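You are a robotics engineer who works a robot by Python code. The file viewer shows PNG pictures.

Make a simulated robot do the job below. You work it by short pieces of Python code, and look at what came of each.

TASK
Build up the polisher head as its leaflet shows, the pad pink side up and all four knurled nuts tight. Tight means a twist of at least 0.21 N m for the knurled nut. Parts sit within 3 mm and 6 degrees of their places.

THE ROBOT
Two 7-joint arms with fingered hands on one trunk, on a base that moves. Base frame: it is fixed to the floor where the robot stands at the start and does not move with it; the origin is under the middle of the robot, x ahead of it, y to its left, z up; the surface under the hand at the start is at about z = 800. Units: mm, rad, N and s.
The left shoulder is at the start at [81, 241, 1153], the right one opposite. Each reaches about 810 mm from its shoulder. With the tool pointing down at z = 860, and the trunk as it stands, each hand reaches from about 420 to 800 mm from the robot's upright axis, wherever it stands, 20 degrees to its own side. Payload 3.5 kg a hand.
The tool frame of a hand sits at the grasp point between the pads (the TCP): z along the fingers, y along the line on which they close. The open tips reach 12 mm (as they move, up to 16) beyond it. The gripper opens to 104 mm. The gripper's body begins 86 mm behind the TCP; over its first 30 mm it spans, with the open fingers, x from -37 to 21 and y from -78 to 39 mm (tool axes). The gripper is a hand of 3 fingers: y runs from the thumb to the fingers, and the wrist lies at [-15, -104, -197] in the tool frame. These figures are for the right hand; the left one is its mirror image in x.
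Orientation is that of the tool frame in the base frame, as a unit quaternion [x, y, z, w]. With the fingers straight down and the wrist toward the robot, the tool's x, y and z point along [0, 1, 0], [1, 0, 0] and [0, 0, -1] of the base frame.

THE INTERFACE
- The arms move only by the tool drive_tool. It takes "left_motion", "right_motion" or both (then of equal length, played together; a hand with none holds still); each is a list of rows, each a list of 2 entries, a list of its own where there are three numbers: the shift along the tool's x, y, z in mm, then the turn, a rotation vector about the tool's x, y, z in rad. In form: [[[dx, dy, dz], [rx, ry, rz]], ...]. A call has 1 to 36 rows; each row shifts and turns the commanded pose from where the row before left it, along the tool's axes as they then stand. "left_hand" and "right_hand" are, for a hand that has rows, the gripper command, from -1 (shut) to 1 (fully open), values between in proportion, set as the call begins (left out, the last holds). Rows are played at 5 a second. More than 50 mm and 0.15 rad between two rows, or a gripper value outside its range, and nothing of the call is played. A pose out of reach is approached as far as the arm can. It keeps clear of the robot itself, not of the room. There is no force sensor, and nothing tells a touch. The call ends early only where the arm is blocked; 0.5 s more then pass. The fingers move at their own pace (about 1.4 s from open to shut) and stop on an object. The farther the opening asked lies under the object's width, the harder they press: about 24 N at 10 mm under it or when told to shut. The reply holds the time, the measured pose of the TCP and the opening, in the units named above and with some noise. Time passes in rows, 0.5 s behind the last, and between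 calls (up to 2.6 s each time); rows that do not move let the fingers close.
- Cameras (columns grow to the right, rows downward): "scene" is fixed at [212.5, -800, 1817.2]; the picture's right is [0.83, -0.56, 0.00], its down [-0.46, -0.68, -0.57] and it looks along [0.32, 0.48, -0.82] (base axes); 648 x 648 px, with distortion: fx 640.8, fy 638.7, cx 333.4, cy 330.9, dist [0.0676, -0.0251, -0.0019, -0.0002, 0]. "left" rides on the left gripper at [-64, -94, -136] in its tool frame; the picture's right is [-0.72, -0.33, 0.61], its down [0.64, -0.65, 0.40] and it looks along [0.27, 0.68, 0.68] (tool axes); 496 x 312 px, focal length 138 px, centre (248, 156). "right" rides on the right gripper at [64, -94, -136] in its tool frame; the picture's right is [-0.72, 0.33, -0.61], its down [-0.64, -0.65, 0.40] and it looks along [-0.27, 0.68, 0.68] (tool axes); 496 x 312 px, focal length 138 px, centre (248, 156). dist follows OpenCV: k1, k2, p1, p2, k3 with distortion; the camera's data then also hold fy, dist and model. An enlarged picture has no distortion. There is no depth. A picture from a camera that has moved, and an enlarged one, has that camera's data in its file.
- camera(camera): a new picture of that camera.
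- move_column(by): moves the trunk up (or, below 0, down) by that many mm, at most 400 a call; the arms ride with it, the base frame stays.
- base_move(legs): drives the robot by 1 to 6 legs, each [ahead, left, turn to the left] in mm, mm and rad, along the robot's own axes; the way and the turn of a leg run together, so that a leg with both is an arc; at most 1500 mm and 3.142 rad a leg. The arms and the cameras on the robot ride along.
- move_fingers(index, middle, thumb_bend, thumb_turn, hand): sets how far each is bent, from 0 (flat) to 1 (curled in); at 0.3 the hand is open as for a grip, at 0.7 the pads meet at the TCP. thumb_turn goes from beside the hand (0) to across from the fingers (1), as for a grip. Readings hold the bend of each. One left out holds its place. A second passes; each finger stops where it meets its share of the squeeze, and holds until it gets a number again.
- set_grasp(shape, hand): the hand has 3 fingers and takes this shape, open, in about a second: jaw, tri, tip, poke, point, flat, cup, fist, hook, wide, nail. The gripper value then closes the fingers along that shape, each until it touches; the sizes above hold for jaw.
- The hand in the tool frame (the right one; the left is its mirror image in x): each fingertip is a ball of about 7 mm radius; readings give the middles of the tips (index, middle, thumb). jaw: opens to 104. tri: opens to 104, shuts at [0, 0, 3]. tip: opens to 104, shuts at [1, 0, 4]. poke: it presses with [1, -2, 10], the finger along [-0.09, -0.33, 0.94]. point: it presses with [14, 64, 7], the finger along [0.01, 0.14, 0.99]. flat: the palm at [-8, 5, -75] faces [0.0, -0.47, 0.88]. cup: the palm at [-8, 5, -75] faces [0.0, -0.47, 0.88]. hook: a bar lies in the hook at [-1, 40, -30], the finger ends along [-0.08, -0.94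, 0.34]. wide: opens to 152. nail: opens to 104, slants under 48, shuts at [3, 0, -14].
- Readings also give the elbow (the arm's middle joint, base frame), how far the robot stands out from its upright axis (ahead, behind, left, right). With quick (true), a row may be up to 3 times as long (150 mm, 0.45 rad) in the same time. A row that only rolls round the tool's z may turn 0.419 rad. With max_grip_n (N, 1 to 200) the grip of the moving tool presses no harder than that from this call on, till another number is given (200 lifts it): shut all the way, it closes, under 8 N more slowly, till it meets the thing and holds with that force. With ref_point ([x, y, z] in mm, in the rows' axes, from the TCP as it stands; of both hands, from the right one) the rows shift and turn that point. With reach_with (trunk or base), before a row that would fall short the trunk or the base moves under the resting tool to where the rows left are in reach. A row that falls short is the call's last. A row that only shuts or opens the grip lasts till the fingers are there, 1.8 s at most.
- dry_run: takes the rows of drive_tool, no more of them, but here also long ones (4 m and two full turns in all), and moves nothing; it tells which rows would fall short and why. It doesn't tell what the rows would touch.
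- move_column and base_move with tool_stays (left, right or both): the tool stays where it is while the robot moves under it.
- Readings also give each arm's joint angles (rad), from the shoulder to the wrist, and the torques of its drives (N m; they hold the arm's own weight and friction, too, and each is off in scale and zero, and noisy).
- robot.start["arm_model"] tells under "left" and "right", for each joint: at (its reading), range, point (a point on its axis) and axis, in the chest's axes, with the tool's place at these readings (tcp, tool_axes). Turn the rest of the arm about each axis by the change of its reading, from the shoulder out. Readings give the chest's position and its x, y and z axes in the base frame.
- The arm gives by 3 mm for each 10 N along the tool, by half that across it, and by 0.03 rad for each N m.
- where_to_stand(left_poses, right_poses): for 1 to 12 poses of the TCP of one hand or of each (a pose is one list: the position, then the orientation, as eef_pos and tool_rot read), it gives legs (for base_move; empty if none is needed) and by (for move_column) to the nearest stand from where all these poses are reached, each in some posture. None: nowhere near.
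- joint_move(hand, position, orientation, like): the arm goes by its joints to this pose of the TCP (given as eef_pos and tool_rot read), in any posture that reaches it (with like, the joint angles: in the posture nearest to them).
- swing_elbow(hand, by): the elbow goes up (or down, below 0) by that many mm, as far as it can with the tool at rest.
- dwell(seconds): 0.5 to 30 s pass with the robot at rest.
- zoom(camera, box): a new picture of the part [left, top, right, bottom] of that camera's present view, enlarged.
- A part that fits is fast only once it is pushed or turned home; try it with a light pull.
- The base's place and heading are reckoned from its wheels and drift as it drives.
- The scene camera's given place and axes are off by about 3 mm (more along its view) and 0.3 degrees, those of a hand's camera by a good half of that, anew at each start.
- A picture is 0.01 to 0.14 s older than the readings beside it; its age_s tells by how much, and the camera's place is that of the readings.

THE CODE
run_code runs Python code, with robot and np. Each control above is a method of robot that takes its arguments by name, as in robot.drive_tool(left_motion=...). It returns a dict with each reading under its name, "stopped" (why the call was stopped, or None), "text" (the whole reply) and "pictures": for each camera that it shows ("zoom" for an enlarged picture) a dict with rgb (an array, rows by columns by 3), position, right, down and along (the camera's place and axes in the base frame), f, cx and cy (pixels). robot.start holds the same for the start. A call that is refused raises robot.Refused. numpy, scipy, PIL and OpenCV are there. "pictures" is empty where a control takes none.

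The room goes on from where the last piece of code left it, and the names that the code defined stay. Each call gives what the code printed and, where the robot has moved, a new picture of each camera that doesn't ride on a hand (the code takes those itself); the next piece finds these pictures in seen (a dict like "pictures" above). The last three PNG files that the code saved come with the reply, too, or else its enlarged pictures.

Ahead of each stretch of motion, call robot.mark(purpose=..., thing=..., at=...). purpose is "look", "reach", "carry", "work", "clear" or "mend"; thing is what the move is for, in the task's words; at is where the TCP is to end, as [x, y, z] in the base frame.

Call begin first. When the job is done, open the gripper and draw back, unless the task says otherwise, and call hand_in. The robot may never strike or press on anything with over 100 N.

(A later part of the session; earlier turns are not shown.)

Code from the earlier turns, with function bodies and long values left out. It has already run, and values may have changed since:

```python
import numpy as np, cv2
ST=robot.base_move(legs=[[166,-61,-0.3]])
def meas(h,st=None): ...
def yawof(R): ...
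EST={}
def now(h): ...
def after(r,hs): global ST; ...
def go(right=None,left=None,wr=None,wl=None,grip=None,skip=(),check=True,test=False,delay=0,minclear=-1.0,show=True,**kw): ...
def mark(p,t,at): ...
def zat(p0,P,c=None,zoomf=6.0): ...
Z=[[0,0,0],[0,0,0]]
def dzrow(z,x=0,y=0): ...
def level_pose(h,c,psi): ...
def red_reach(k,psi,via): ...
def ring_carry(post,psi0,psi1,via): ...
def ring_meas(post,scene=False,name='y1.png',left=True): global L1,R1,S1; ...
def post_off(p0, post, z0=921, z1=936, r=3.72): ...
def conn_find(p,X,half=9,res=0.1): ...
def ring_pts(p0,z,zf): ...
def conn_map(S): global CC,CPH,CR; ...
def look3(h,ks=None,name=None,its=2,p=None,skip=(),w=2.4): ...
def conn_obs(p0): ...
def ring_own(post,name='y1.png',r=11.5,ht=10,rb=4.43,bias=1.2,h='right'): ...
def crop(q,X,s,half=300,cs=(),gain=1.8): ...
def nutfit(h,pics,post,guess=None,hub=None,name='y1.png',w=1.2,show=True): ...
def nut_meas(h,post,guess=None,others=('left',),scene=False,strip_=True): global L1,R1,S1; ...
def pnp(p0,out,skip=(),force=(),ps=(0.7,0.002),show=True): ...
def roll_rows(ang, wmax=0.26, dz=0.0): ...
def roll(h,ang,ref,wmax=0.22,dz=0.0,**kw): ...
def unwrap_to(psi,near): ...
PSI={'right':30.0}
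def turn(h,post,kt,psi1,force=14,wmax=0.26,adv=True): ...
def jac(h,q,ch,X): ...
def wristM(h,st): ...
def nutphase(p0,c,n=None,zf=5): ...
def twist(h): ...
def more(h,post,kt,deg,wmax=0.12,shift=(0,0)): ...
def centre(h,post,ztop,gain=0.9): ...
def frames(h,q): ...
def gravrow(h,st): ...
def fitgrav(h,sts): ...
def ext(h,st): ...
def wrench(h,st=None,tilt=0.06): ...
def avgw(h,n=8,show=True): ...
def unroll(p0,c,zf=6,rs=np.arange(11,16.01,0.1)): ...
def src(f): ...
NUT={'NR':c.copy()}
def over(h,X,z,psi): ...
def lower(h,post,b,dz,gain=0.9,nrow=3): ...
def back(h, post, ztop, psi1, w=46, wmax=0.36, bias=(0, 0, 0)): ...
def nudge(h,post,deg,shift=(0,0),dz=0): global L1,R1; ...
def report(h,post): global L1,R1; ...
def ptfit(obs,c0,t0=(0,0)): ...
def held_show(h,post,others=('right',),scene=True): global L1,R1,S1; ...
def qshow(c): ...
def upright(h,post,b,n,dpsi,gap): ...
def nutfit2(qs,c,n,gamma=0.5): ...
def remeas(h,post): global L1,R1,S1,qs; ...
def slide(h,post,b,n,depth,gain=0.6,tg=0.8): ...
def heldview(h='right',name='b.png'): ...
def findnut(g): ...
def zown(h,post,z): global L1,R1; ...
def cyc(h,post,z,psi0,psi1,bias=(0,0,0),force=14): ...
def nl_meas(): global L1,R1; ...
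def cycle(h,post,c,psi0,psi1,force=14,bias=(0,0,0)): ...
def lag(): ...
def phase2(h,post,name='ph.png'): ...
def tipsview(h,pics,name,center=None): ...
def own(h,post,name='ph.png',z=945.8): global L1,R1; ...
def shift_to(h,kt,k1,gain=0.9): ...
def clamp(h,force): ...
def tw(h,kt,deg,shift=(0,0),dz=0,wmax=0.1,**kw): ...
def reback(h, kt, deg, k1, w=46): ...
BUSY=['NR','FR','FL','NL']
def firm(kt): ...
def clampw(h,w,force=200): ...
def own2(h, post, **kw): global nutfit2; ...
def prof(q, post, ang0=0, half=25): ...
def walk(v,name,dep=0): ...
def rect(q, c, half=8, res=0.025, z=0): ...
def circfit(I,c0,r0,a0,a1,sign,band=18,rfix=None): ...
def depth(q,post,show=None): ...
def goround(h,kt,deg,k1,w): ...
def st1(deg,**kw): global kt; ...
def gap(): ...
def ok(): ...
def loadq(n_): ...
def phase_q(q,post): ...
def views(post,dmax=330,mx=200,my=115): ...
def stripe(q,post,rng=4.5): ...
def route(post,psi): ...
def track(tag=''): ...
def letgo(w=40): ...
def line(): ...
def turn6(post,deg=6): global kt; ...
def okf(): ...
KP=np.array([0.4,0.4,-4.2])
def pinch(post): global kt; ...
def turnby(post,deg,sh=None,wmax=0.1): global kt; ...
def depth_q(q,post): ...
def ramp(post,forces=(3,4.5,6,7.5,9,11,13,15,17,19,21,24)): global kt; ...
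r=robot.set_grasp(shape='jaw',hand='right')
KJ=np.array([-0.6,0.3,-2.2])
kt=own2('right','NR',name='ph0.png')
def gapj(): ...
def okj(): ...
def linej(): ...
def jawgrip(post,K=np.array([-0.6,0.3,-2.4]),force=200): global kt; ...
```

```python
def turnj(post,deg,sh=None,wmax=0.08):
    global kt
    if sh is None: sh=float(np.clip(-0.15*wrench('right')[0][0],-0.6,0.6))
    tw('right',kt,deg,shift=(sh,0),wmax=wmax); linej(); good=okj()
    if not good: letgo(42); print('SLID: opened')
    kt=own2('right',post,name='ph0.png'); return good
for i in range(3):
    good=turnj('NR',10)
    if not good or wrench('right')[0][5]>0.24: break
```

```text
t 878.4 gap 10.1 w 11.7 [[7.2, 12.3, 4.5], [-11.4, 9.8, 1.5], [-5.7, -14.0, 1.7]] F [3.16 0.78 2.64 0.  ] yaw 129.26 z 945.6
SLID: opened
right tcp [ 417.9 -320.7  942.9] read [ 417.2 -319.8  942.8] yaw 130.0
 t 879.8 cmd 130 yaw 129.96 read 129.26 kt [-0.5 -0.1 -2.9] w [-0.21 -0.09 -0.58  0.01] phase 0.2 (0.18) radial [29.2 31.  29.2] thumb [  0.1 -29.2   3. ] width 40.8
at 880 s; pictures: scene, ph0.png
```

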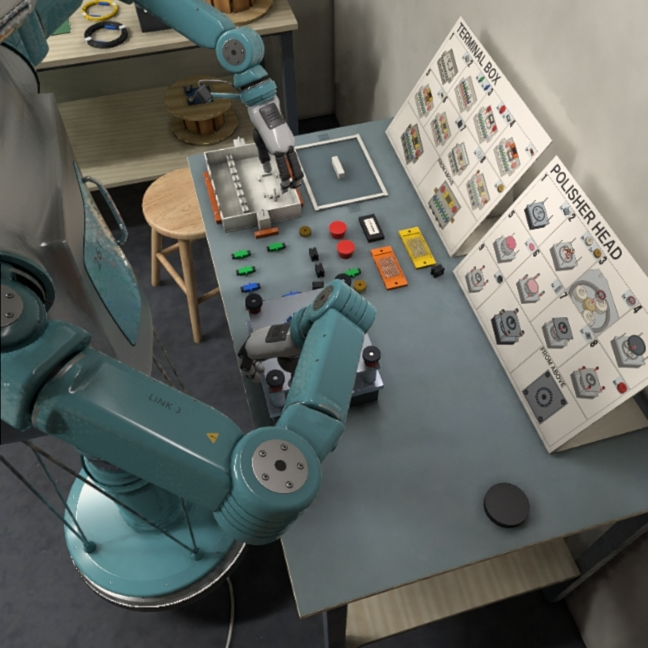

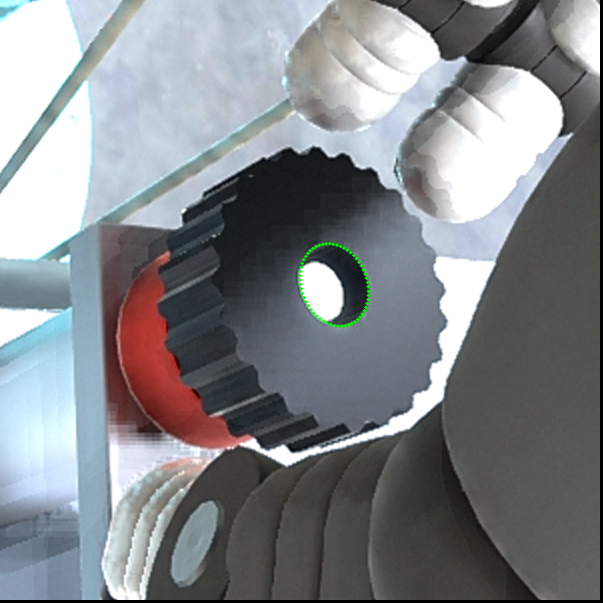

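```python
for dg in (95,85,75,60):
    t=robot.dry_run(right_motion=roll_rows(np.radians(-dg),0.25,-0.2))['text']; print(dg,t[:80].replace('\n',' '))
    if 'short' not in t: break
mark('mend','knurled nut',now('right')[0])
rows=roll_rows(np.radians(-dg),0.25,-0.2)
r=robot.drive_tool(right_motion=[Z]+rows,right_hand=-1+2*15/104,max_grip_n=200,ref_point=[float(kt[0]),float(kt[1]),0.]); after(r,0); EST.pop('right',None); PSI['right']+=dg; linej()
letgo(42); kt=own2('right','NR',name='ph0.png')
pr=look3('right',skip=BUSY)
for zf in (5,6): print(np.round(depth_q(zat(pr,NUT['NR']-[0,0,2],zoomf=zf),'NR'),2))
track(); print(ST['right_joint angles'])
```

```text
95 every row is in reach right fingertips at the last pose, as now bent (base frame
   t 882.8 gap 16.9 w 17.3 [[5.8, 15.1, 4.1], [-10.7, 14.5, 3.1], [-0.3, -17.1, 3.3]] F [0.61 0.34 0.12 0.02] yaw -135.54 z 943.8
right tcp [ 419.7 -319.6  943.4] read [ 417.3 -319.7  943.7] yaw -135.3
 t 884.1 cmd 225 yaw -135.27 read -135.65 kt [-0.6  1.4 -2.4] w [-0.1  -0.02 -0.56  0.02] phase -1.5 (0.21) radial [27.5 28.1 30.4] thumb [ -0.8 -29.    3.4] width 40.8
right tcp [ 419.7 -319.6  943.4] read [ 417.3 -319.7  943.7] yaw -135.3
[4.37 2.93 2.98]
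[4.35 2.9  2.93]
left tcp [637.9  36.7 984.2] read [638.6  36.6 985.6] yaw -85.4
 884.1 NL 1.7(2.7,50) NR -6.0(1.3,31) FR -3.6(1.2,43) FL -7.2(1.3,50)
[1.478, 0.3, -1.955, 1.817, 1.616, -1.766, -2.655]
at 884 s; pictures: scene, ph0.png
```

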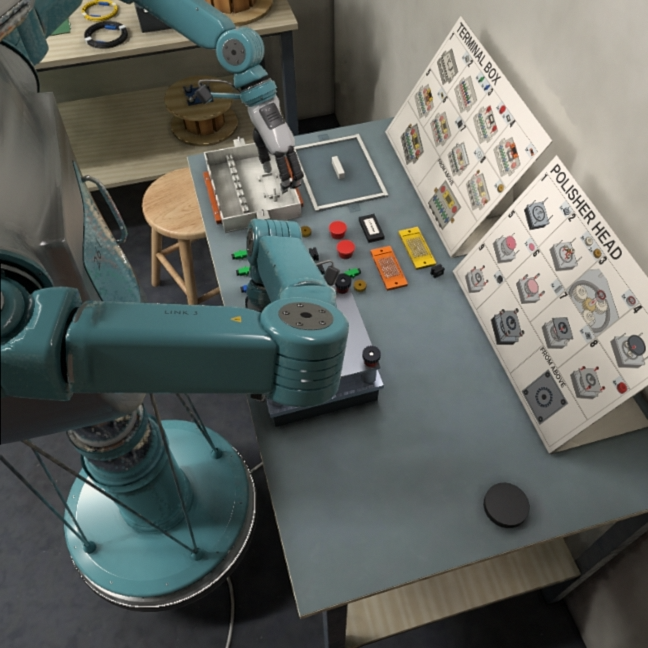

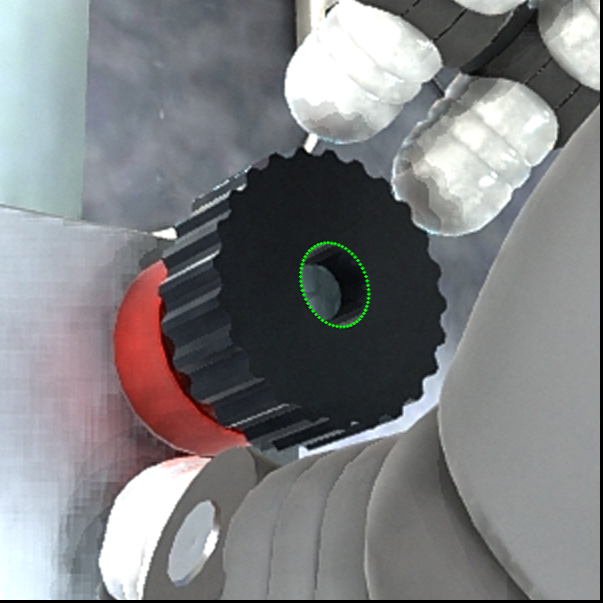

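```python
good=jawgrip('NR',K=np.array([-0.6,0.3,-2.2]),force=14)
if good:
    r=robot.drive_tool(right_motion=[Z],right_hand=-1,max_grip_n=200); after(r,0); EST.pop('right',None); linej(); good=okj()
    if not good: letgo(42); print('SLID: opened')
    kt=own2('right','NR',name='ph0.png')
```

```text
t 886.0 gap 24.1 w 20.9 [[5.5, 19.3, 3.6], [-11.4, 13.9, 4.1], [0.0, -22.5, 2.7]] F [-0.23 -1.34 -0.12  0.01] yaw -135.65 z 944.2
right tcp [ 418.1 -319.9  943.2] read [ 417.  -320.2  944.2] yaw -135.3
 t 886.0 cmd 225 yaw -135.34 read -135.65 kt [ 0.3 -0.1 -2.6] w [-0.23 -1.34 -0.12  0.01] phase -2.2 (0.18) radial [20.1 18.2 22.4] thumb [  0.  -22.5   2.7] width 20.9
   t 886.9 gap 19.3 w 18.9 [[6.2, 16.4, 4.4], [-11.1, 13.6, 2.4], [-0.9, -19.3, 3.6]] F [ 2.31  0.2  -2.79  0.06] yaw -135.54 z 944.0
right tcp [ 418.4 -319.8  943. ] read [ 417.4 -320.1  944. ] yaw -135.2
 t 886.9 cmd 225 yaw -135.25 read -135.54 kt [ 0.2  0.2 -2.8] w [ 2.31  0.2  -2.79  0.06] phase -1.7 (0.18) radial [17.3 17.6 19.5] thumb [ -0.9 -19.3   3.6] width 18.9
at 887 s; pictures: scene, ph0.png
```

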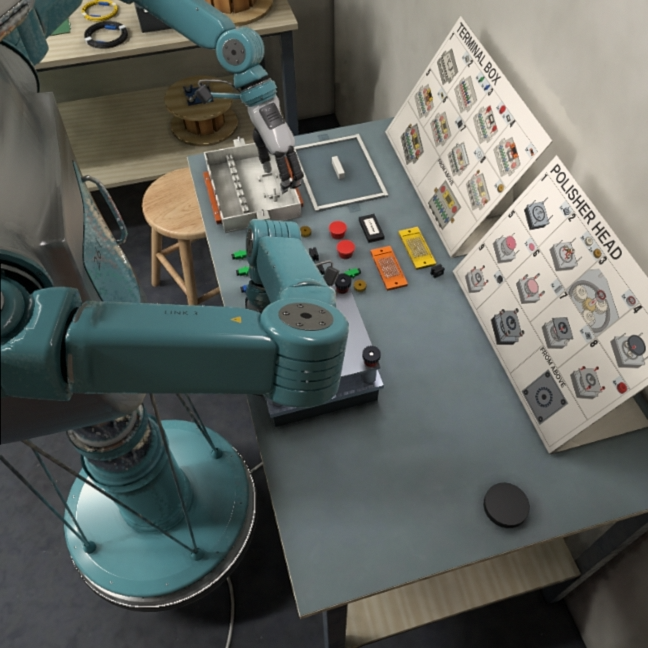

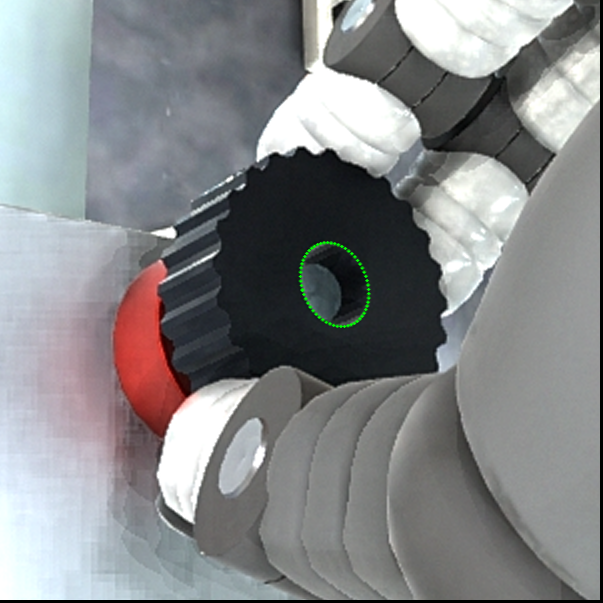

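```python
good=turnj('NR',60,sh=-0.3,wmax=0.16)
for i in range(4):
    if not good or wrench('right')[0][5]>0.17: break
    good=turnj('NR',10,wmax=0.07)
```

```text
t 888.8 gap 18.3 w 17.2 [[4.8, 15.1, 3.7], [-10.7, 12.9, 3.3], [-0.9, -19.3, 3.6]] F [ 3.58  1.   -1.16  0.12] yaw 164.47 z 943.5
right tcp [ 418.3 -320.   943. ] read [ 416.9 -319.7  943.5] yaw 164.8
 t 888.8 cmd 165 yaw 164.83 read 164.47 kt [-0.   0.2 -2.8] w [ 3.58  1.   -1.16  0.12] phase -3.0 (0.15) radial [15.7 16.6 19.5] thumb [ -0.9 -19.3   3.6] width 17.2
   t 889.8 gap 9.4 w 12.0 [[7.9, 11.5, 3.1], [-10.5, 8.8, 2.7], [-4.2, -14.2, 2.6]] F [7.63 0.48 0.96 0.06] yaw 154.58 z 945.0
SLID: opened
right tcp [ 417.2 -321.   942.5] read [ 415.8 -321.   943.4] yaw 154.8
 t 891.2 cmd 155 yaw 154.80 read 154.68 kt [-1.5 -0.4 -3.3] w [ 0.24  0.03 -0.17 -0.02] phase -5.1 (0.22) radial [29.5 29.9 29.9] thumb [  0.5 -30.2   3. ] width 42.3
at 891 s; pictures: scene, ph0.png
```

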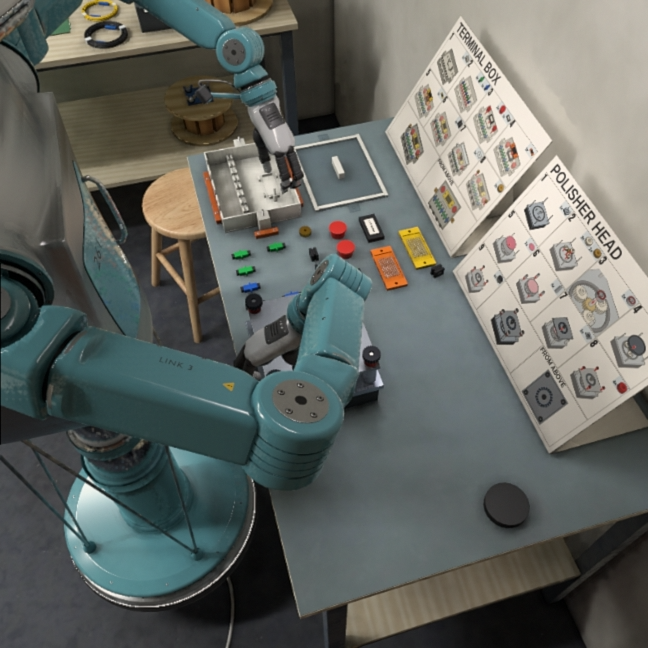

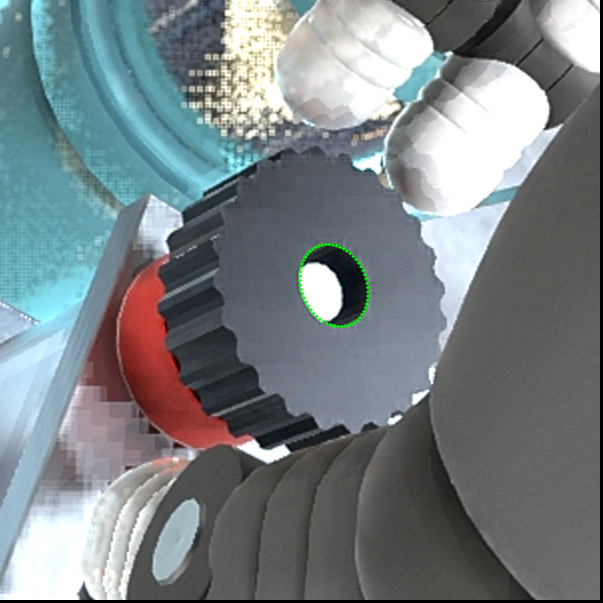

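```python
pr=look3('right',skip=BUSY)
print('seat',[round(float(depth_q(zat(pr,NUT['NR']-[0,0,2],zoomf=zf),'NR')[2]),2) for zf in (4.6,5,5.4,6)])
mark('mend','knurled nut',now('right')[0])
rows=roll_rows(np.radians(-70),0.25,-0.2)
r=robot.drive_tool(right_motion=[Z]+rows,right_hand=-1+2*15/104,max_grip_n=200,ref_point=[float(kt[0]),float(kt[1]),0.]); after(r,0); EST.pop('right',None); PSI['right']+=70; linej()
letgo(44); kt=own2('right','NR',name='ph0.png')
pr=look3('right',skip=BUSY)
print('now',[round(float(depth_q(zat(pr,NUT['NR']-[0,0,2],zoomf=zf),'NR')[2]),2) for zf in (4.6,5,5.4,6)])
track()
KP=np.array([-0.6,0.3,-1.6]); wp=route('FR',100); go(right=wp,wr=44,test=True)
```

```text
right tcp [ 417.2 -321.   942.5] read [ 415.8 -321.   943.4] yaw 154.8
seat [2.66, 2.72, 2.71, 2.76]
   t 893.8 gap 20.0 w 23.0 [[6.6, 16.6, 2.6], [-11.2, 17.4, 2.8], [1.3, -18.0, 1.5]] F [-2.7   1.4  -0.16 -0.05] yaw -135.54 z 943.7
right tcp [ 420.  -320.6  943. ] read [ 418.2 -321.3  943.1] yaw -135.1
 t 895.1 cmd 225 yaw -135.13 read -135.54 kt [-1.4  1.1 -2.8] w [ 0.22  0.31 -0.14  0.  ] phase 6.9 (0.20) radial [28.7 30.  31.9] thumb [ -0.3 -30.8   2.9] width 43.3
right tcp [ 420.  -320.6  943. ] read [ 418.2 -321.3  943.1] yaw -135.1
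now [2.96, 3.07, 2.96, 3.05]
left tcp [637.9  36.6 984.2] read [638.6  36.6 985.6] yaw -85.4
 895.1 NL 1.7(2.6,50) NR 1.8(1.2,31) FR -3.6(1.3,42) FL -7.3(1.4,50)
right rows 22 clear 7.6 nNR @0
every row is in reach
right fingertips at the last pose, as now bent (base frame): [[556.0, -342.0, 941.0], [573.0, -339.0, 941.0], [572.0, -399.0, 942.0]]
at 895 s; pictures: scene, ph0.png
```

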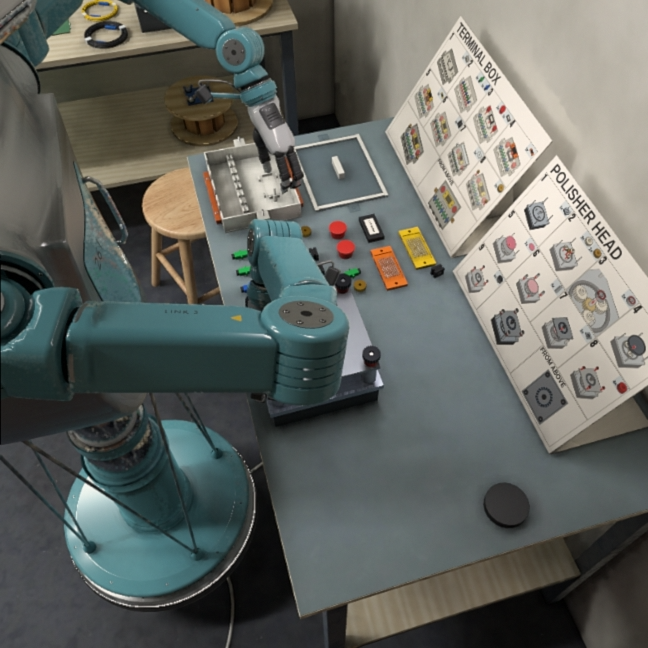

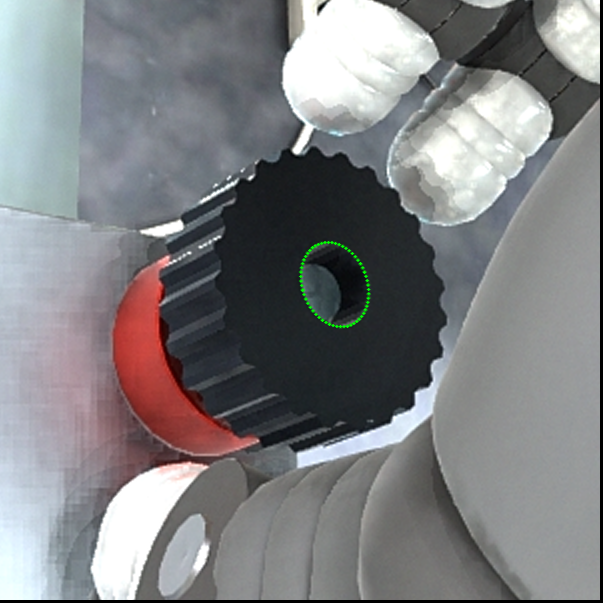

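```python
mark('reach','knurled nut',wp[-1][0])
go(right=wp,wr=44,minclear=2); PSI['right']=100; EST.clear()
kt=own2('right','FR',name='ph1.png'); m0=avgw('right',2)
def jawgrip(post,K=np.array([-0.8,0.3,-2.4]),force=200):
    global kt
    d=0.9*(kt-K); mark('work','knurled nut',now('right')[0]+now('right')[1]@d)
    if np.linalg.norm(d)>1.0: r=robot.drive_tool(right_motion=[dzrow(d[2],d[0],d[1])]); after(r,0)
    r=robot.drive_tool(right_motion=[Z],right_hand=-1,max_grip_n=force); after(r,0); EST.pop('right',None); linej(); good=okj()
    if good: r=robot.dwell(seconds=0.8); after(r,0); linej(); good=okj()
    if not good: letgo(42); print('SLID: opened')
    kt=own2('right',post,name='ph0.png'); return good
assert np.abs(kt-[-0.8,0.3,-2.4]).max()<4.5
good=jawgrip('FR')
```

```text
right rows 22 clear 7.6 nNR @0
right at [ 567.7 -369.3  946.2] err [-2.  -1.2  2. ] [-0.08 -0.35 -0.36] w 43.1 stopped None
right tcp [ 568.7 -369.1  945.8] read [ 567.7 -369.3  946.2] yaw 100.3
 t 899.9 cmd 100 yaw 100.30 read 99.64 kt [-3.5  2.4 -0. ] w [-0.23 -0.02  0.06  0.  ] phase 1.4 (0.18) radial [28.1 28.1 33.4] thumb [ -0.3 -30.8   2.9] width 43.1
mean [20.42  0.76  7.08 -0.74  0.67 -0.19  0.1 ] sd [0.51 0.18 0.06 0.11 0.   0.   0.02]
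T each [-0.05, -0.0]
w [ 0.47 -0.43 -1.06 -0.   -0.01 -0.03] e [ 0.43  0.43  0.04  0.17  0.02 -0.07 -0.01]
   t 902.8 gap 20.4 w 19.7 [[6.3, 15.7, 4.5], [-11.0, 15.7, 3.9], [-0.3, -19.7, 3.7]] F [-0.55 -0.63 -1.05 -0.1 ] yaw 99.64 z 944.8
   t 903.6 gap 20.2 w 18.2 [[6.3, 15.7, 4.5], [-11.0, 15.7, 3.9], [0.1, -19.5, 2.9]] F [-1.38 -0.26 -1.63 -0.02] yaw 99.76 z 944.8
right tcp [ 571.  -367.1  943.6] read [ 569.1 -368.   944.8] yaw 100.4
 t 903.6 cmd 100 yaw 100.40 read 99.76 kt [-0.9  0.8 -2.2] w [-1.38 -0.26 -1.63 -0.02] phase 1.6 (0.19) radial [16.5 18.  20.4] thumb [  0.1 -19.5   2.9] width 18.2
at 904 s; pictures: scene, ph1.png, ph0.png
```

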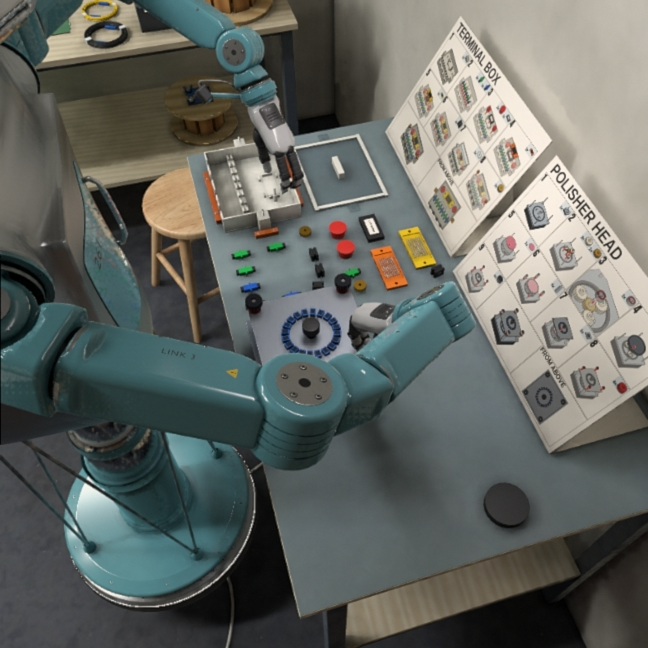

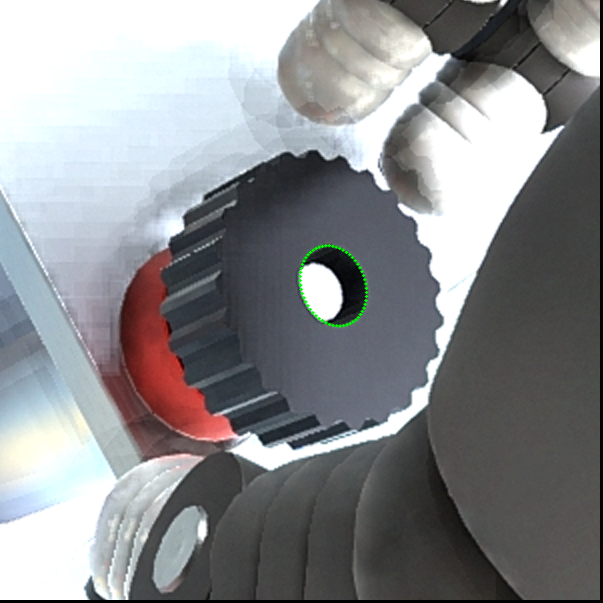

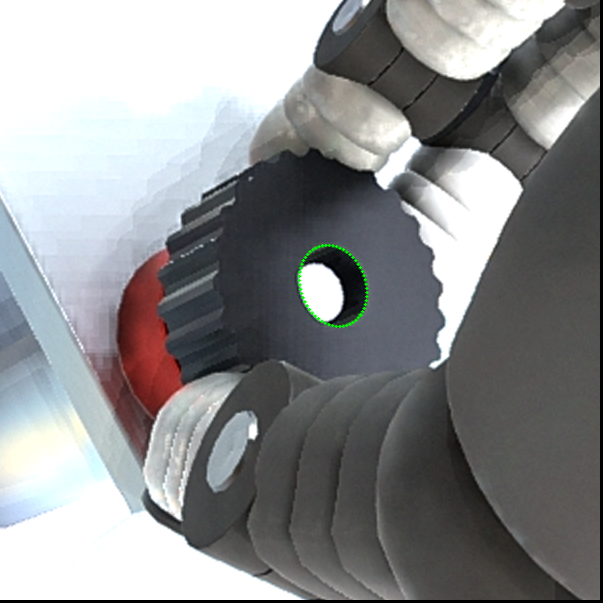

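```python
for i in range(4):
    good=turnj('FR',10,wmax=0.07)
    if not good or wrench('right')[0][5]>0.27: break
```

```text
t 904.9 gap 19.5 w 18.0 [[6.1, 14.8, 4.0], [-11.0, 15.7, 3.9], [-2.2, -19.3, 2.8]] F [-2.73  0.43  2.58  0.06] yaw 90.00 z 943.5
right tcp [ 569.2 -366.4  943.1] read [ 568.3 -366.6  943.5] yaw 90.5
 t 904.9 cmd 90 yaw 90.45 read 90.00 kt [-2.4  0.3 -2.7] w [-2.73  0.43  2.58  0.06] phase 1.0 (0.22) radial [16.8 17.6 19.6] thumb [ -2.2 -19.3   2.8] width 18.0
   t 906.2 gap 18.0 w 16.5 [[6.6, 12.1, 4.5], [-11.5, 15.3, 3.5], [-2.2, -19.3, 2.8]] F [-2.65  2.04  3.04  0.17] yaw 80.02 z 943.4
SLID: opened
right tcp [ 570.  -365.   941.7] read [ 567.8 -366.   941.5] yaw 80.3
 t 907.6 cmd 80 yaw 80.32 read 79.79 kt [-2.  -0.7 -4.1] w [ 0.28 -0.15 -0.64 -0.04] phase -1.0 (0.21) radial [29.8 29.7 28.4] thumb [ -0.1 -29.    3.2] width 41.5
at 908 s; pictures: scene, ph0.png
```

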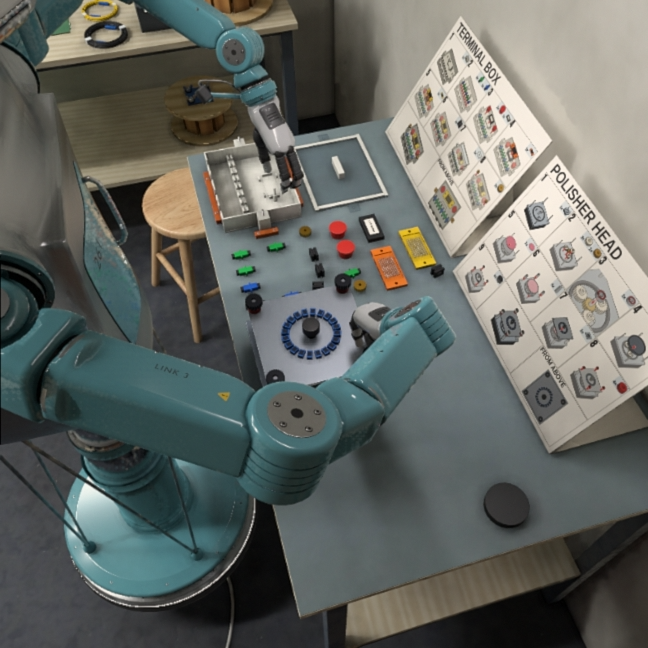

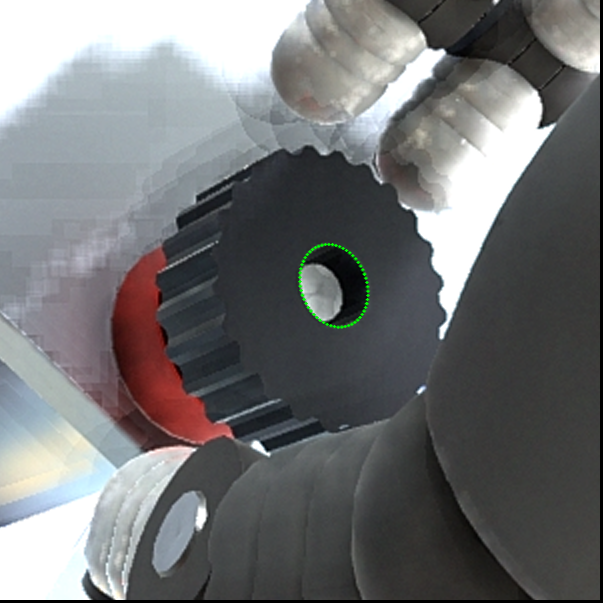

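```python
def okj(): return gapj()>16.0 and wrench('right')[0][2]<6.5 and ST['right_gripper_width']>14.5
good=jawgrip('FR',K=np.array([-0.6,0.3,-2.8]))
if good: good=turnj('FR',12,wmax=0.07)
for i in range(3):
    if not good or wrench('right')[0][5]>0.28: break
    good=turnj('FR',8,wmax=0.07)
```

```text
t 909.5 gap 20.7 w 20.8 [[6.0, 17.0, 3.3], [-11.0, 17.1, 3.9], [-0.7, -18.6, 3.8]] F [-0.26 -0.63 -1.17 -0.06] yaw 79.79 z 943.3
   t 910.3 gap 15.4 w 17.2 [[7.3, 16.0, 4.0], [-10.9, 14.0, 2.6], [-0.7, -15.4, 3.6]] F [-1.43  1.62 -0.57  0.01] yaw 79.67 z 944.1
SLID: opened
right tcp [ 571.1 -367.   944.1] read [ 569.7 -367.7  944.5] yaw 80.3
 t 911.7 cmd 80 yaw 80.27 read 79.67 kt [-0.6  1.1 -1.7] w [ 0.36  0.17 -0.06 -0.01] phase -1.1 (0.18) radial [28.5 28.4 30.2] thumb [  0.4 -29.1   3.5] width 40.7
at 912 s; pictures: scene, ph0.png
```

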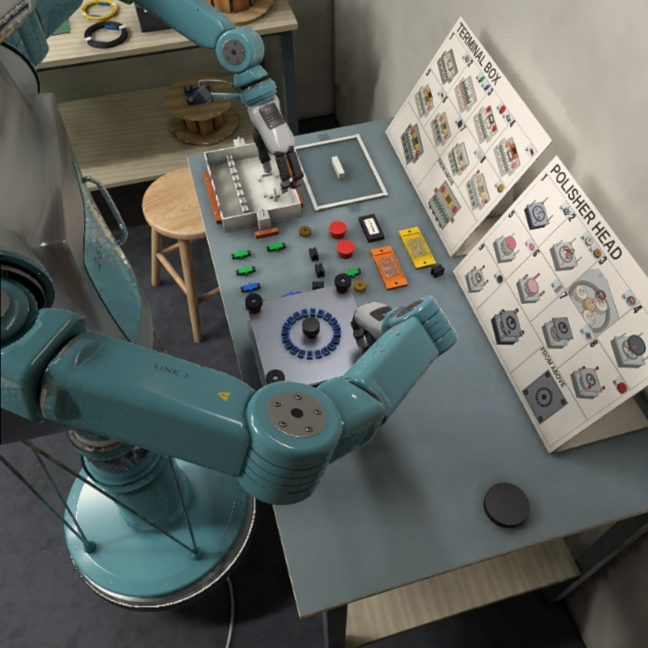

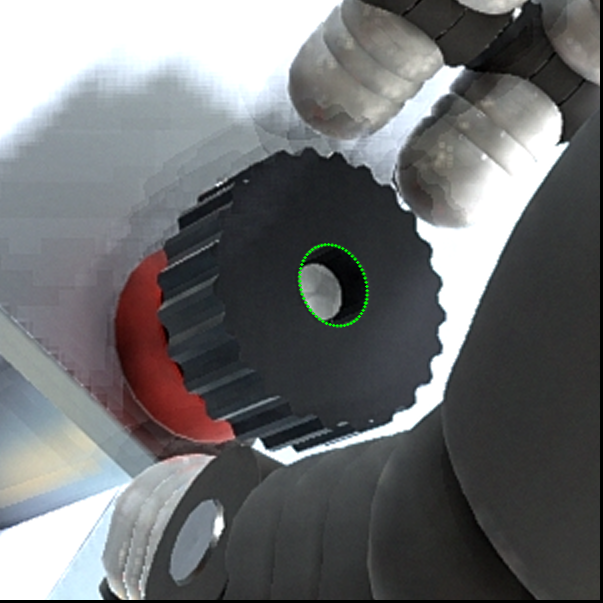

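```python
def okj(): return gapj()>14.0 and wrench('right')[0][2]<7 and ST['right_gripper_width']>13.5
good=jawgrip('FR',K=np.array([-0.9,0.5,-2.8]),force=17)
if good: good=turnj('FR',12,wmax=0.07)
```

```text
t 913.7 gap 19.2 w 20.1 [[5.4, 16.9, 4.2], [-11.0, 12.8, 3.1], [-0.5, -19.4, 3.7]] F [ 0.11 -1.39 -1.22 -0.06] yaw 79.67 z 940.6
   t 914.5 gap 19.2 w 18.6 [[5.4, 16.9, 4.2], [-11.0, 12.8, 3.1], [-0.5, -19.4, 3.7]] F [-0.26 -1.33 -1.35 -0.03] yaw 79.56 z 940.7
right tcp [ 570.7 -365.4  942.2] read [ 568.8 -366.4  940.7] yaw 80.3
 t 914.5 cmd 80 yaw 80.28 read 79.56 kt [-1.2 -0.5 -3.6] w [-0.26 -1.33 -1.35 -0.03] phase -1.1 (0.20) radial [18.6 16.5 18.9] thumb [ -0.5 -19.4   3.7] width 18.6
   t 915.8 gap 19.0 w 18.3 [[5.7, 15.4, 4.2], [-11.0, 12.8, 3.1], [-1.9, -19.9, 3.0]] F [-0.3  -0.7  -1.34  0.06] yaw 67.85 z 940.7
right tcp [ 570.8 -365.2  942.2] read [ 568.9 -366.4  940.7] yaw 68.5
 t 915.8 cmd 68 yaw 68.54 read 67.85 kt [-1.4 -0.4 -3.6] w [-0.3  -0.7  -1.34  0.06] phase -1.1 (0.16) radial [17.3 16.3 19.5] thumb [ -1.9 -19.9   3. ] width 18.3
at 916 s; pictures: scene, ph0.png
```

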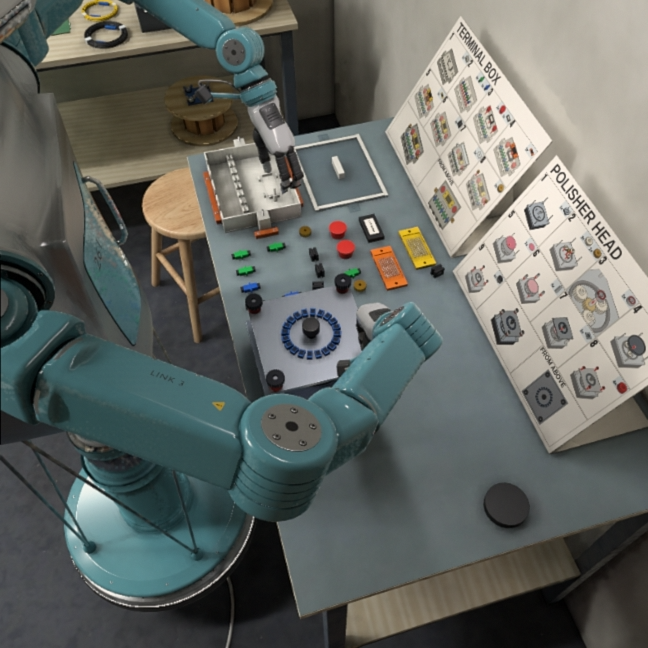

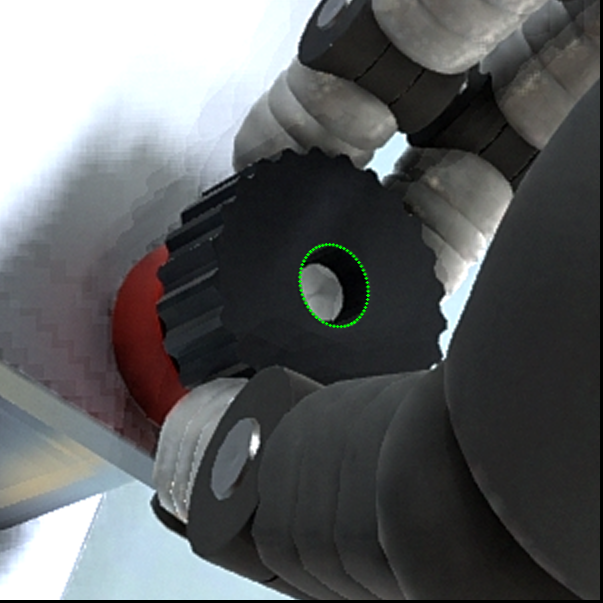

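```python
def squeeze(post,f_):
    global kt
    mark('work','knurled nut',now('right')[0]); r=robot.drive_tool(right_motion=[Z],right_hand=-1,max_grip_n=f_); after(r,0); EST.pop('right',None); print(f_,end=''); linej(); good=okj()
    if not good: letgo(42); print('SLID: opened'); kt=own2('right',post,name='ph0.png')
    return good
good=squeeze('FR',20)
for i in range(2):
    if not good or wrench('right')[0][5]>0.28: break
    good=turnj('FR',8,wmax=0.07)
```

```text
20   t 916.4 gap 16.7 w 16.4 [[6.6, 14.0, 4.3], [-11.3, 12.2, 2.9], [-1.0, -18.6, 3.2]] F [ 1.37  0.15 -0.68  0.13] yaw 67.85 z 942.2
   t 917.5 gap 16.8 w 16.0 [[6.6, 14.0, 4.3], [-11.3, 12.6, 4.2], [-3.3, -18.5, 1.4]] F [ 0.68 -1.   -3.82  0.28] yaw 60.09 z 942.5
right tcp [ 571.1 -365.6  942.4] read [ 569.5 -367.2  942.5] yaw 60.8
 t 917.5 cmd 60 yaw 60.79 read 60.09 kt [-1.1  0.  -3.4] w [ 0.68 -1.   -3.82  0.28] phase -2.5 (0.21) radial [16.  16.2 18.6] thumb [ -3.3 -18.5   1.4] width 16.0
   t 918.4 gap 18.0 w 15.7 [[6.2, 15.2, 3.9], [-11.3, 12.6, 4.2], [-2.5, -19.1, 3.1]] F [ 1.34  0.33 -2.4   0.4 ] yaw 52.19 z 942.6
right tcp [ 571.5 -365.6  942.8] read [ 570.1 -367.3  942.6] yaw 52.9
 t 918.4 cmd 52 yaw 52.89 read 52.19 kt [-0.8  0.1 -3. ] w [ 1.34  0.33 -2.4   0.4 ] phase -7.2 (0.16) radial [16.7 16.4 19.2] thumb [ -2.5 -19.1   3.1] width 15.7
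at 918 s; pictures: scene, ph0.png
```

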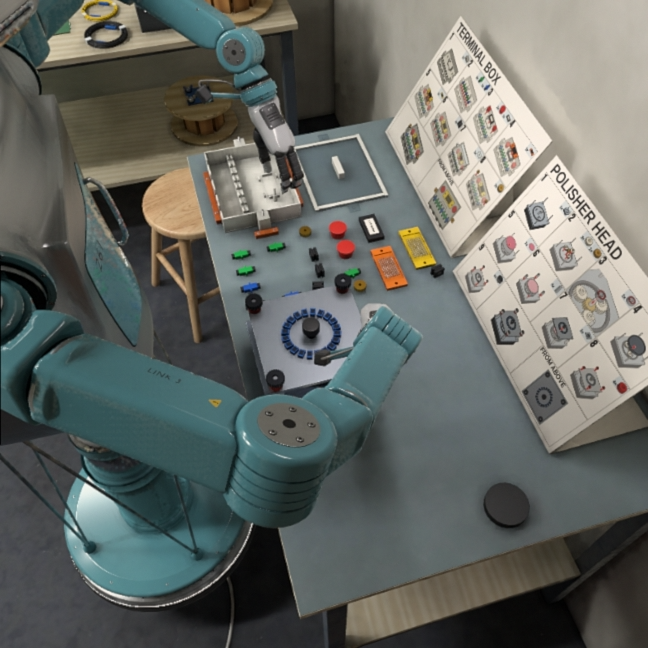

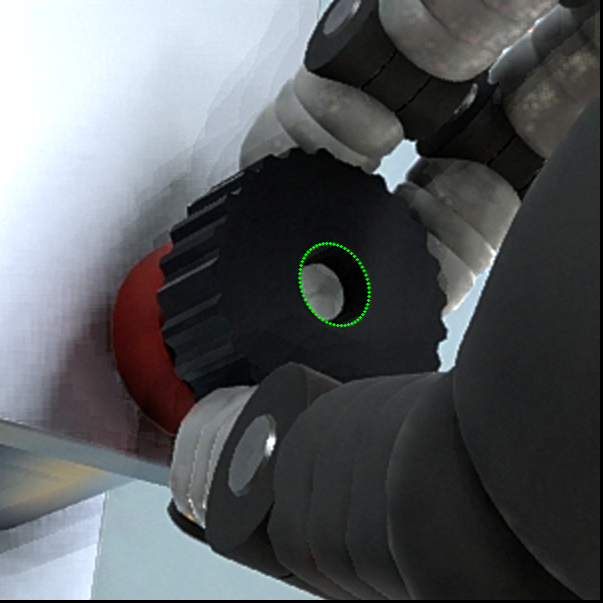

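```python
m1=avgw('right',2); linej()
if wrench('right',m1)[0][5]<0.33 and okj():
    good=turnj('FR',6,wmax=0.07)
letgo(44); kt=own2('right','FR',name='ph0.png'); m0=avgw('right',2); track()
KP=np.array([-0.8,0.4,-2.4]); wp=route('FL',80); go(right=wp,wr=44,test=True)
```

```text
mean [18.81 -0.19  8.76 -0.22  0.82  0.46  0.57] sd [0.06 0.08 0.37 0.26 0.02 0.   0.11]
T each [0.34, 0.47]
w [ 2.66  0.05 -2.33  0.01  0.    0.4 ] e [ 0.43 -0.6   0.79  0.8   0.54 -0.16  0.46]
   t 919.4 gap 17.4 w 15.7 [[6.2, 15.2, 3.9], [-11.1, 11.9, 4.1], [-1.2, -18.8, 4.1]] F [ 3.03  0.19 -2.09  0.47] yaw 52.19 z 942.6
right tcp [ 570.9 -366.1  943.3] read [ 568.3 -366.9  943.5] yaw 52.4
 t 920.8 cmd 52 yaw 52.41 read 51.72 kt [-1.   0.6 -2.5] w [-0.05 -0.01  0.25  0.03] phase 4.0 (0.20) radial [29.7 30.2 30.6] thumb [ -0.5 -30.    2.8] width 44.2
mean [17.74  0.11  7.94 -0.8   0.33  0.62  0.12] sd [0.01 0.09 0.08 0.05 0.01 0.01 0.01]
T each [0.02, -0.02]
w [ 0.24  0.36  0.5   0.    0.   -0.  ] e [-0.46 -0.2   0.06  0.11  0.04 -0.02  0.01]
left tcp [638.   36.5 984.1] read [638.6  36.6 985.6] yaw -85.4
 921.9 NL 2.2(2.7,50) NR 3.3(1.3,50) FR 5.8(0.8,36) FL -6.8(1.4,50)
right rows 11 clear 5.9 nFR @0
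every row is in reach
right fingertips at the last pose, as now bent (base frame): [[617.0, -187.0, 938.0], [634.0, -190.0, 938.0], [612.0, -246.0, 939.0]]
at 922 s; pictures: scene, ph0.png
```

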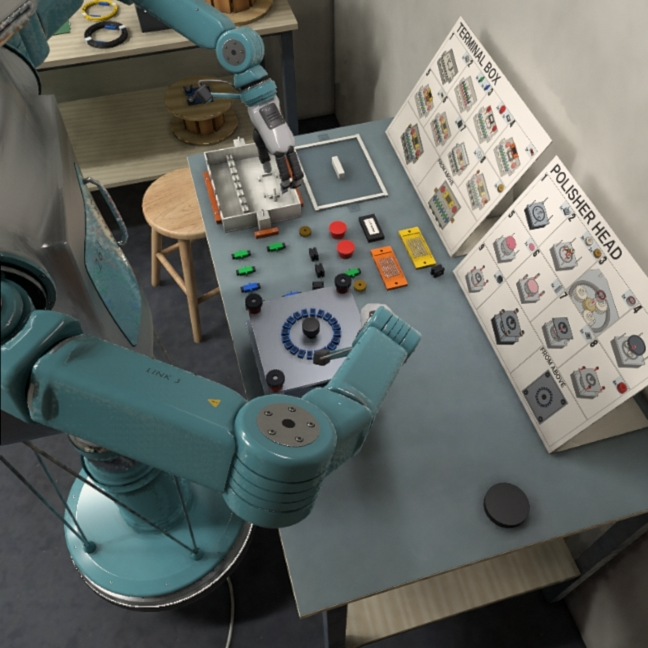

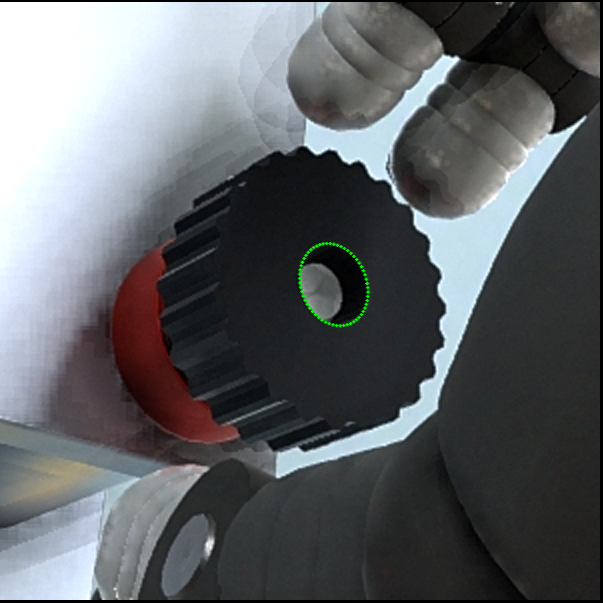

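```python
mark('reach','knurled nut',wp[-1][0])
go(right=wp,wr=44,minclear=2); PSI['right']=80; EST.clear()
kt=own2('right','FL',name='ph1.png'); m0=avgw('right',2)
assert np.abs(kt-[-0.8,0.3,-2.4]).max()<4.5
good=jawgrip('FL',K=np.array([-0.9,0.4,-2.8]),force=17)
if good: good=turnj('FL',12,wmax=0.07)
```

```text
right rows 11 clear 5.9 nFR @0
right at [ 617.9 -218.6  942.5] err [ 1.  -3.5 -0.9] [ 0.03  0.34 -0.55] w 44.2 stopped None
right tcp [ 617.4 -216.3  942.7] read [ 617.9 -218.6  942.5] yaw 80.2
 t 924.3 cmd 80 yaw 80.21 read 79.45 kt [ 0.5  3.7 -3.1] w [ 0.09  0.03 -1.09 -0.07] phase -2.7 (0.20) radial [26.4 27.9 33.7] thumb [ -0.5 -30.    2.8] width 44.2
mean [20.75 -0.5   7.57 -0.63  0.55  0.3   0.12] sd [0.66 0.66 0.07 0.14 0.01 0.01 0.  ]
T each [-0.02, -0.02]
w [ 0.33 -0.14 -0.7   0.   -0.   -0.02] e [ 0.41 -0.03  0.06  0.2   0.04 -0.04  0.01]
   t 927.5 gap 20.0 w 22.8 [[5.8, 17.5, 4.1], [-10.6, 14.6, 3.0], [0.8, -18.9, 2.0]] F [-0.42  0.18 -1.62 -0.06] yaw 79.45 z 942.2
   t 928.3 gap 19.6 w 22.7 [[5.5, 17.6, 3.3], [-11.5, 14.7, 2.7], [-0.3, -18.5, 3.7]] F [-0.75  1.75 -1.32 -0.02] yaw 79.45 z 942.2
right tcp [ 616.6 -213.2  941.8] read [ 617.7 -213.9  942.2] yaw 80.2
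 t 928.3 cmd 80 yaw 80.21 read 79.45 kt [-0.7  0.5 -4. ] w [-0.75  1.75 -1.32 -0.02] phase -1.8 (0.19) radial [18.1 17.8 19.1] thumb [ -0.3 -18.5   3.7] width 22.7
   t 929.4 gap 20.0 w 21.1 [[5.8, 16.5, 2.5], [-11.4, 15.7, 4.0], [-2.2, -18.9, 2.5]] F [ 2.15  2.6  -0.08  0.09] yaw 67.27 z 942.3
right tcp [ 615.7 -212.4  942. ] read [ 615.3 -214.1  942.3] yaw 67.9
 t 929.4 cmd 68 yaw 67.87 read 67.27 kt [-1.9  0.2 -3.8] w [ 2.15  2.6  -0.08  0.09] phase -2.4 (0.20) radial [18.1 18.2 19.1] thumb [ -2.2 -18.9   2.5] width 21.1
at 929 s; pictures: scene, ph1.png, ph0.png
```

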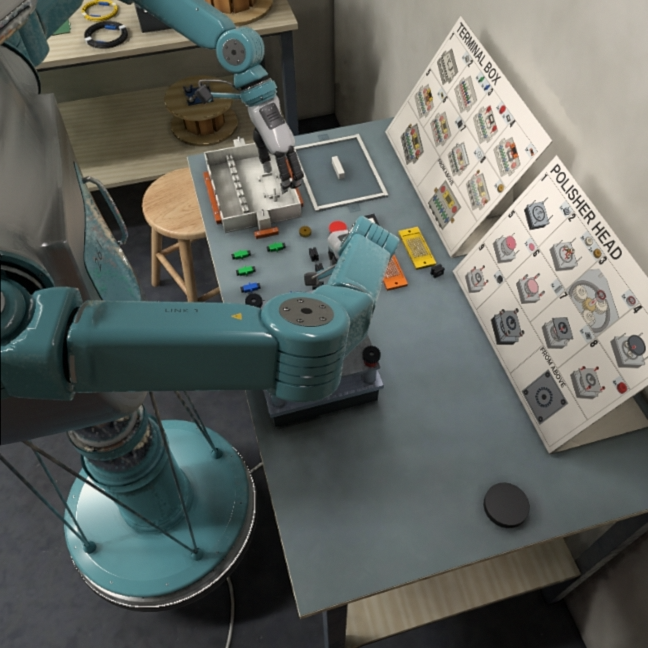

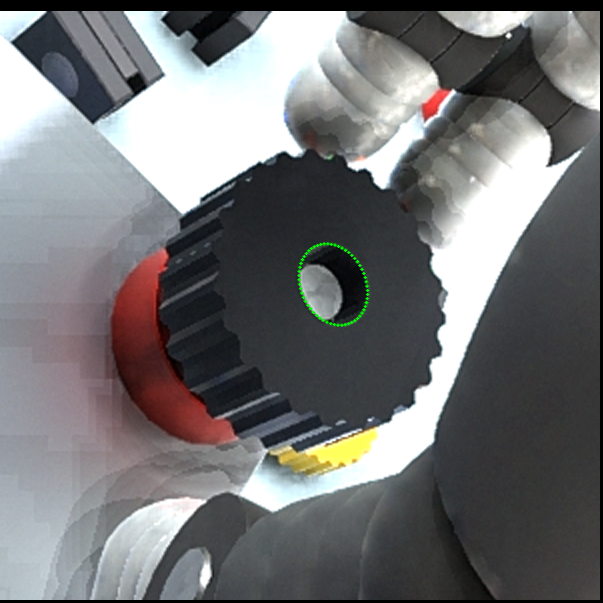

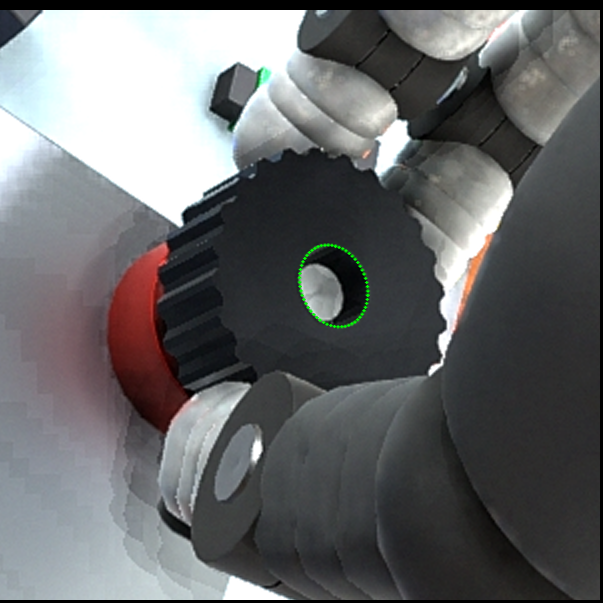

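```python
good=squeeze('FL',20)
for i in range(3):
    if not good or wrench('right')[0][5]>0.33: break
    good=turnj('FL',8,wmax=0.07)
if good: m1=avgw('right',2)
```

```text
20   t 930.0 gap 20.1 w 20.0 [[7.9, 16.1, 3.2], [-11.4, 15.7, 4.0], [-2.6, -19.2, 2.7]] F [ 3.49  1.51 -0.89  0.14] yaw 67.27 z 942.3
   t 930.9 gap 19.6 w 19.9 [[7.9, 16.1, 3.2], [-11.4, 15.7, 4.0], [-3.6, -18.7, 2.0]] F [ 3.92  1.14 -2.28  0.4 ] yaw 59.84 z 942.4
right tcp [ 615.9 -212.6  942. ] read [ 615.7 -214.6  942.4] yaw 60.5
 t 930.9 cmd 60 yaw 60.51 read 59.84 kt [-1.5  0.5 -3.8] w [ 3.92  1.14 -2.28  0.4 ] phase -4.3 (0.21) radial [18.2 18.1 19.3] thumb [ -3.6 -18.7   2. ] width 19.9
mean [ 1.926e+01 -1.420e+00  9.150e+00  1.000e-02  1.000e+00  6.400e-01
  5.600e-01] sd [0.28 0.04 0.2  0.14 0.08 0.11 0.05]
T each [0.3, 0.36]
w [ 4.23  0.66 -2.28  0.    0.    0.33] e [-0.7  -1.55  1.23  1.6   0.77 -0.06  0.45]
at 932 s; pictures: scene, ph0.png
```

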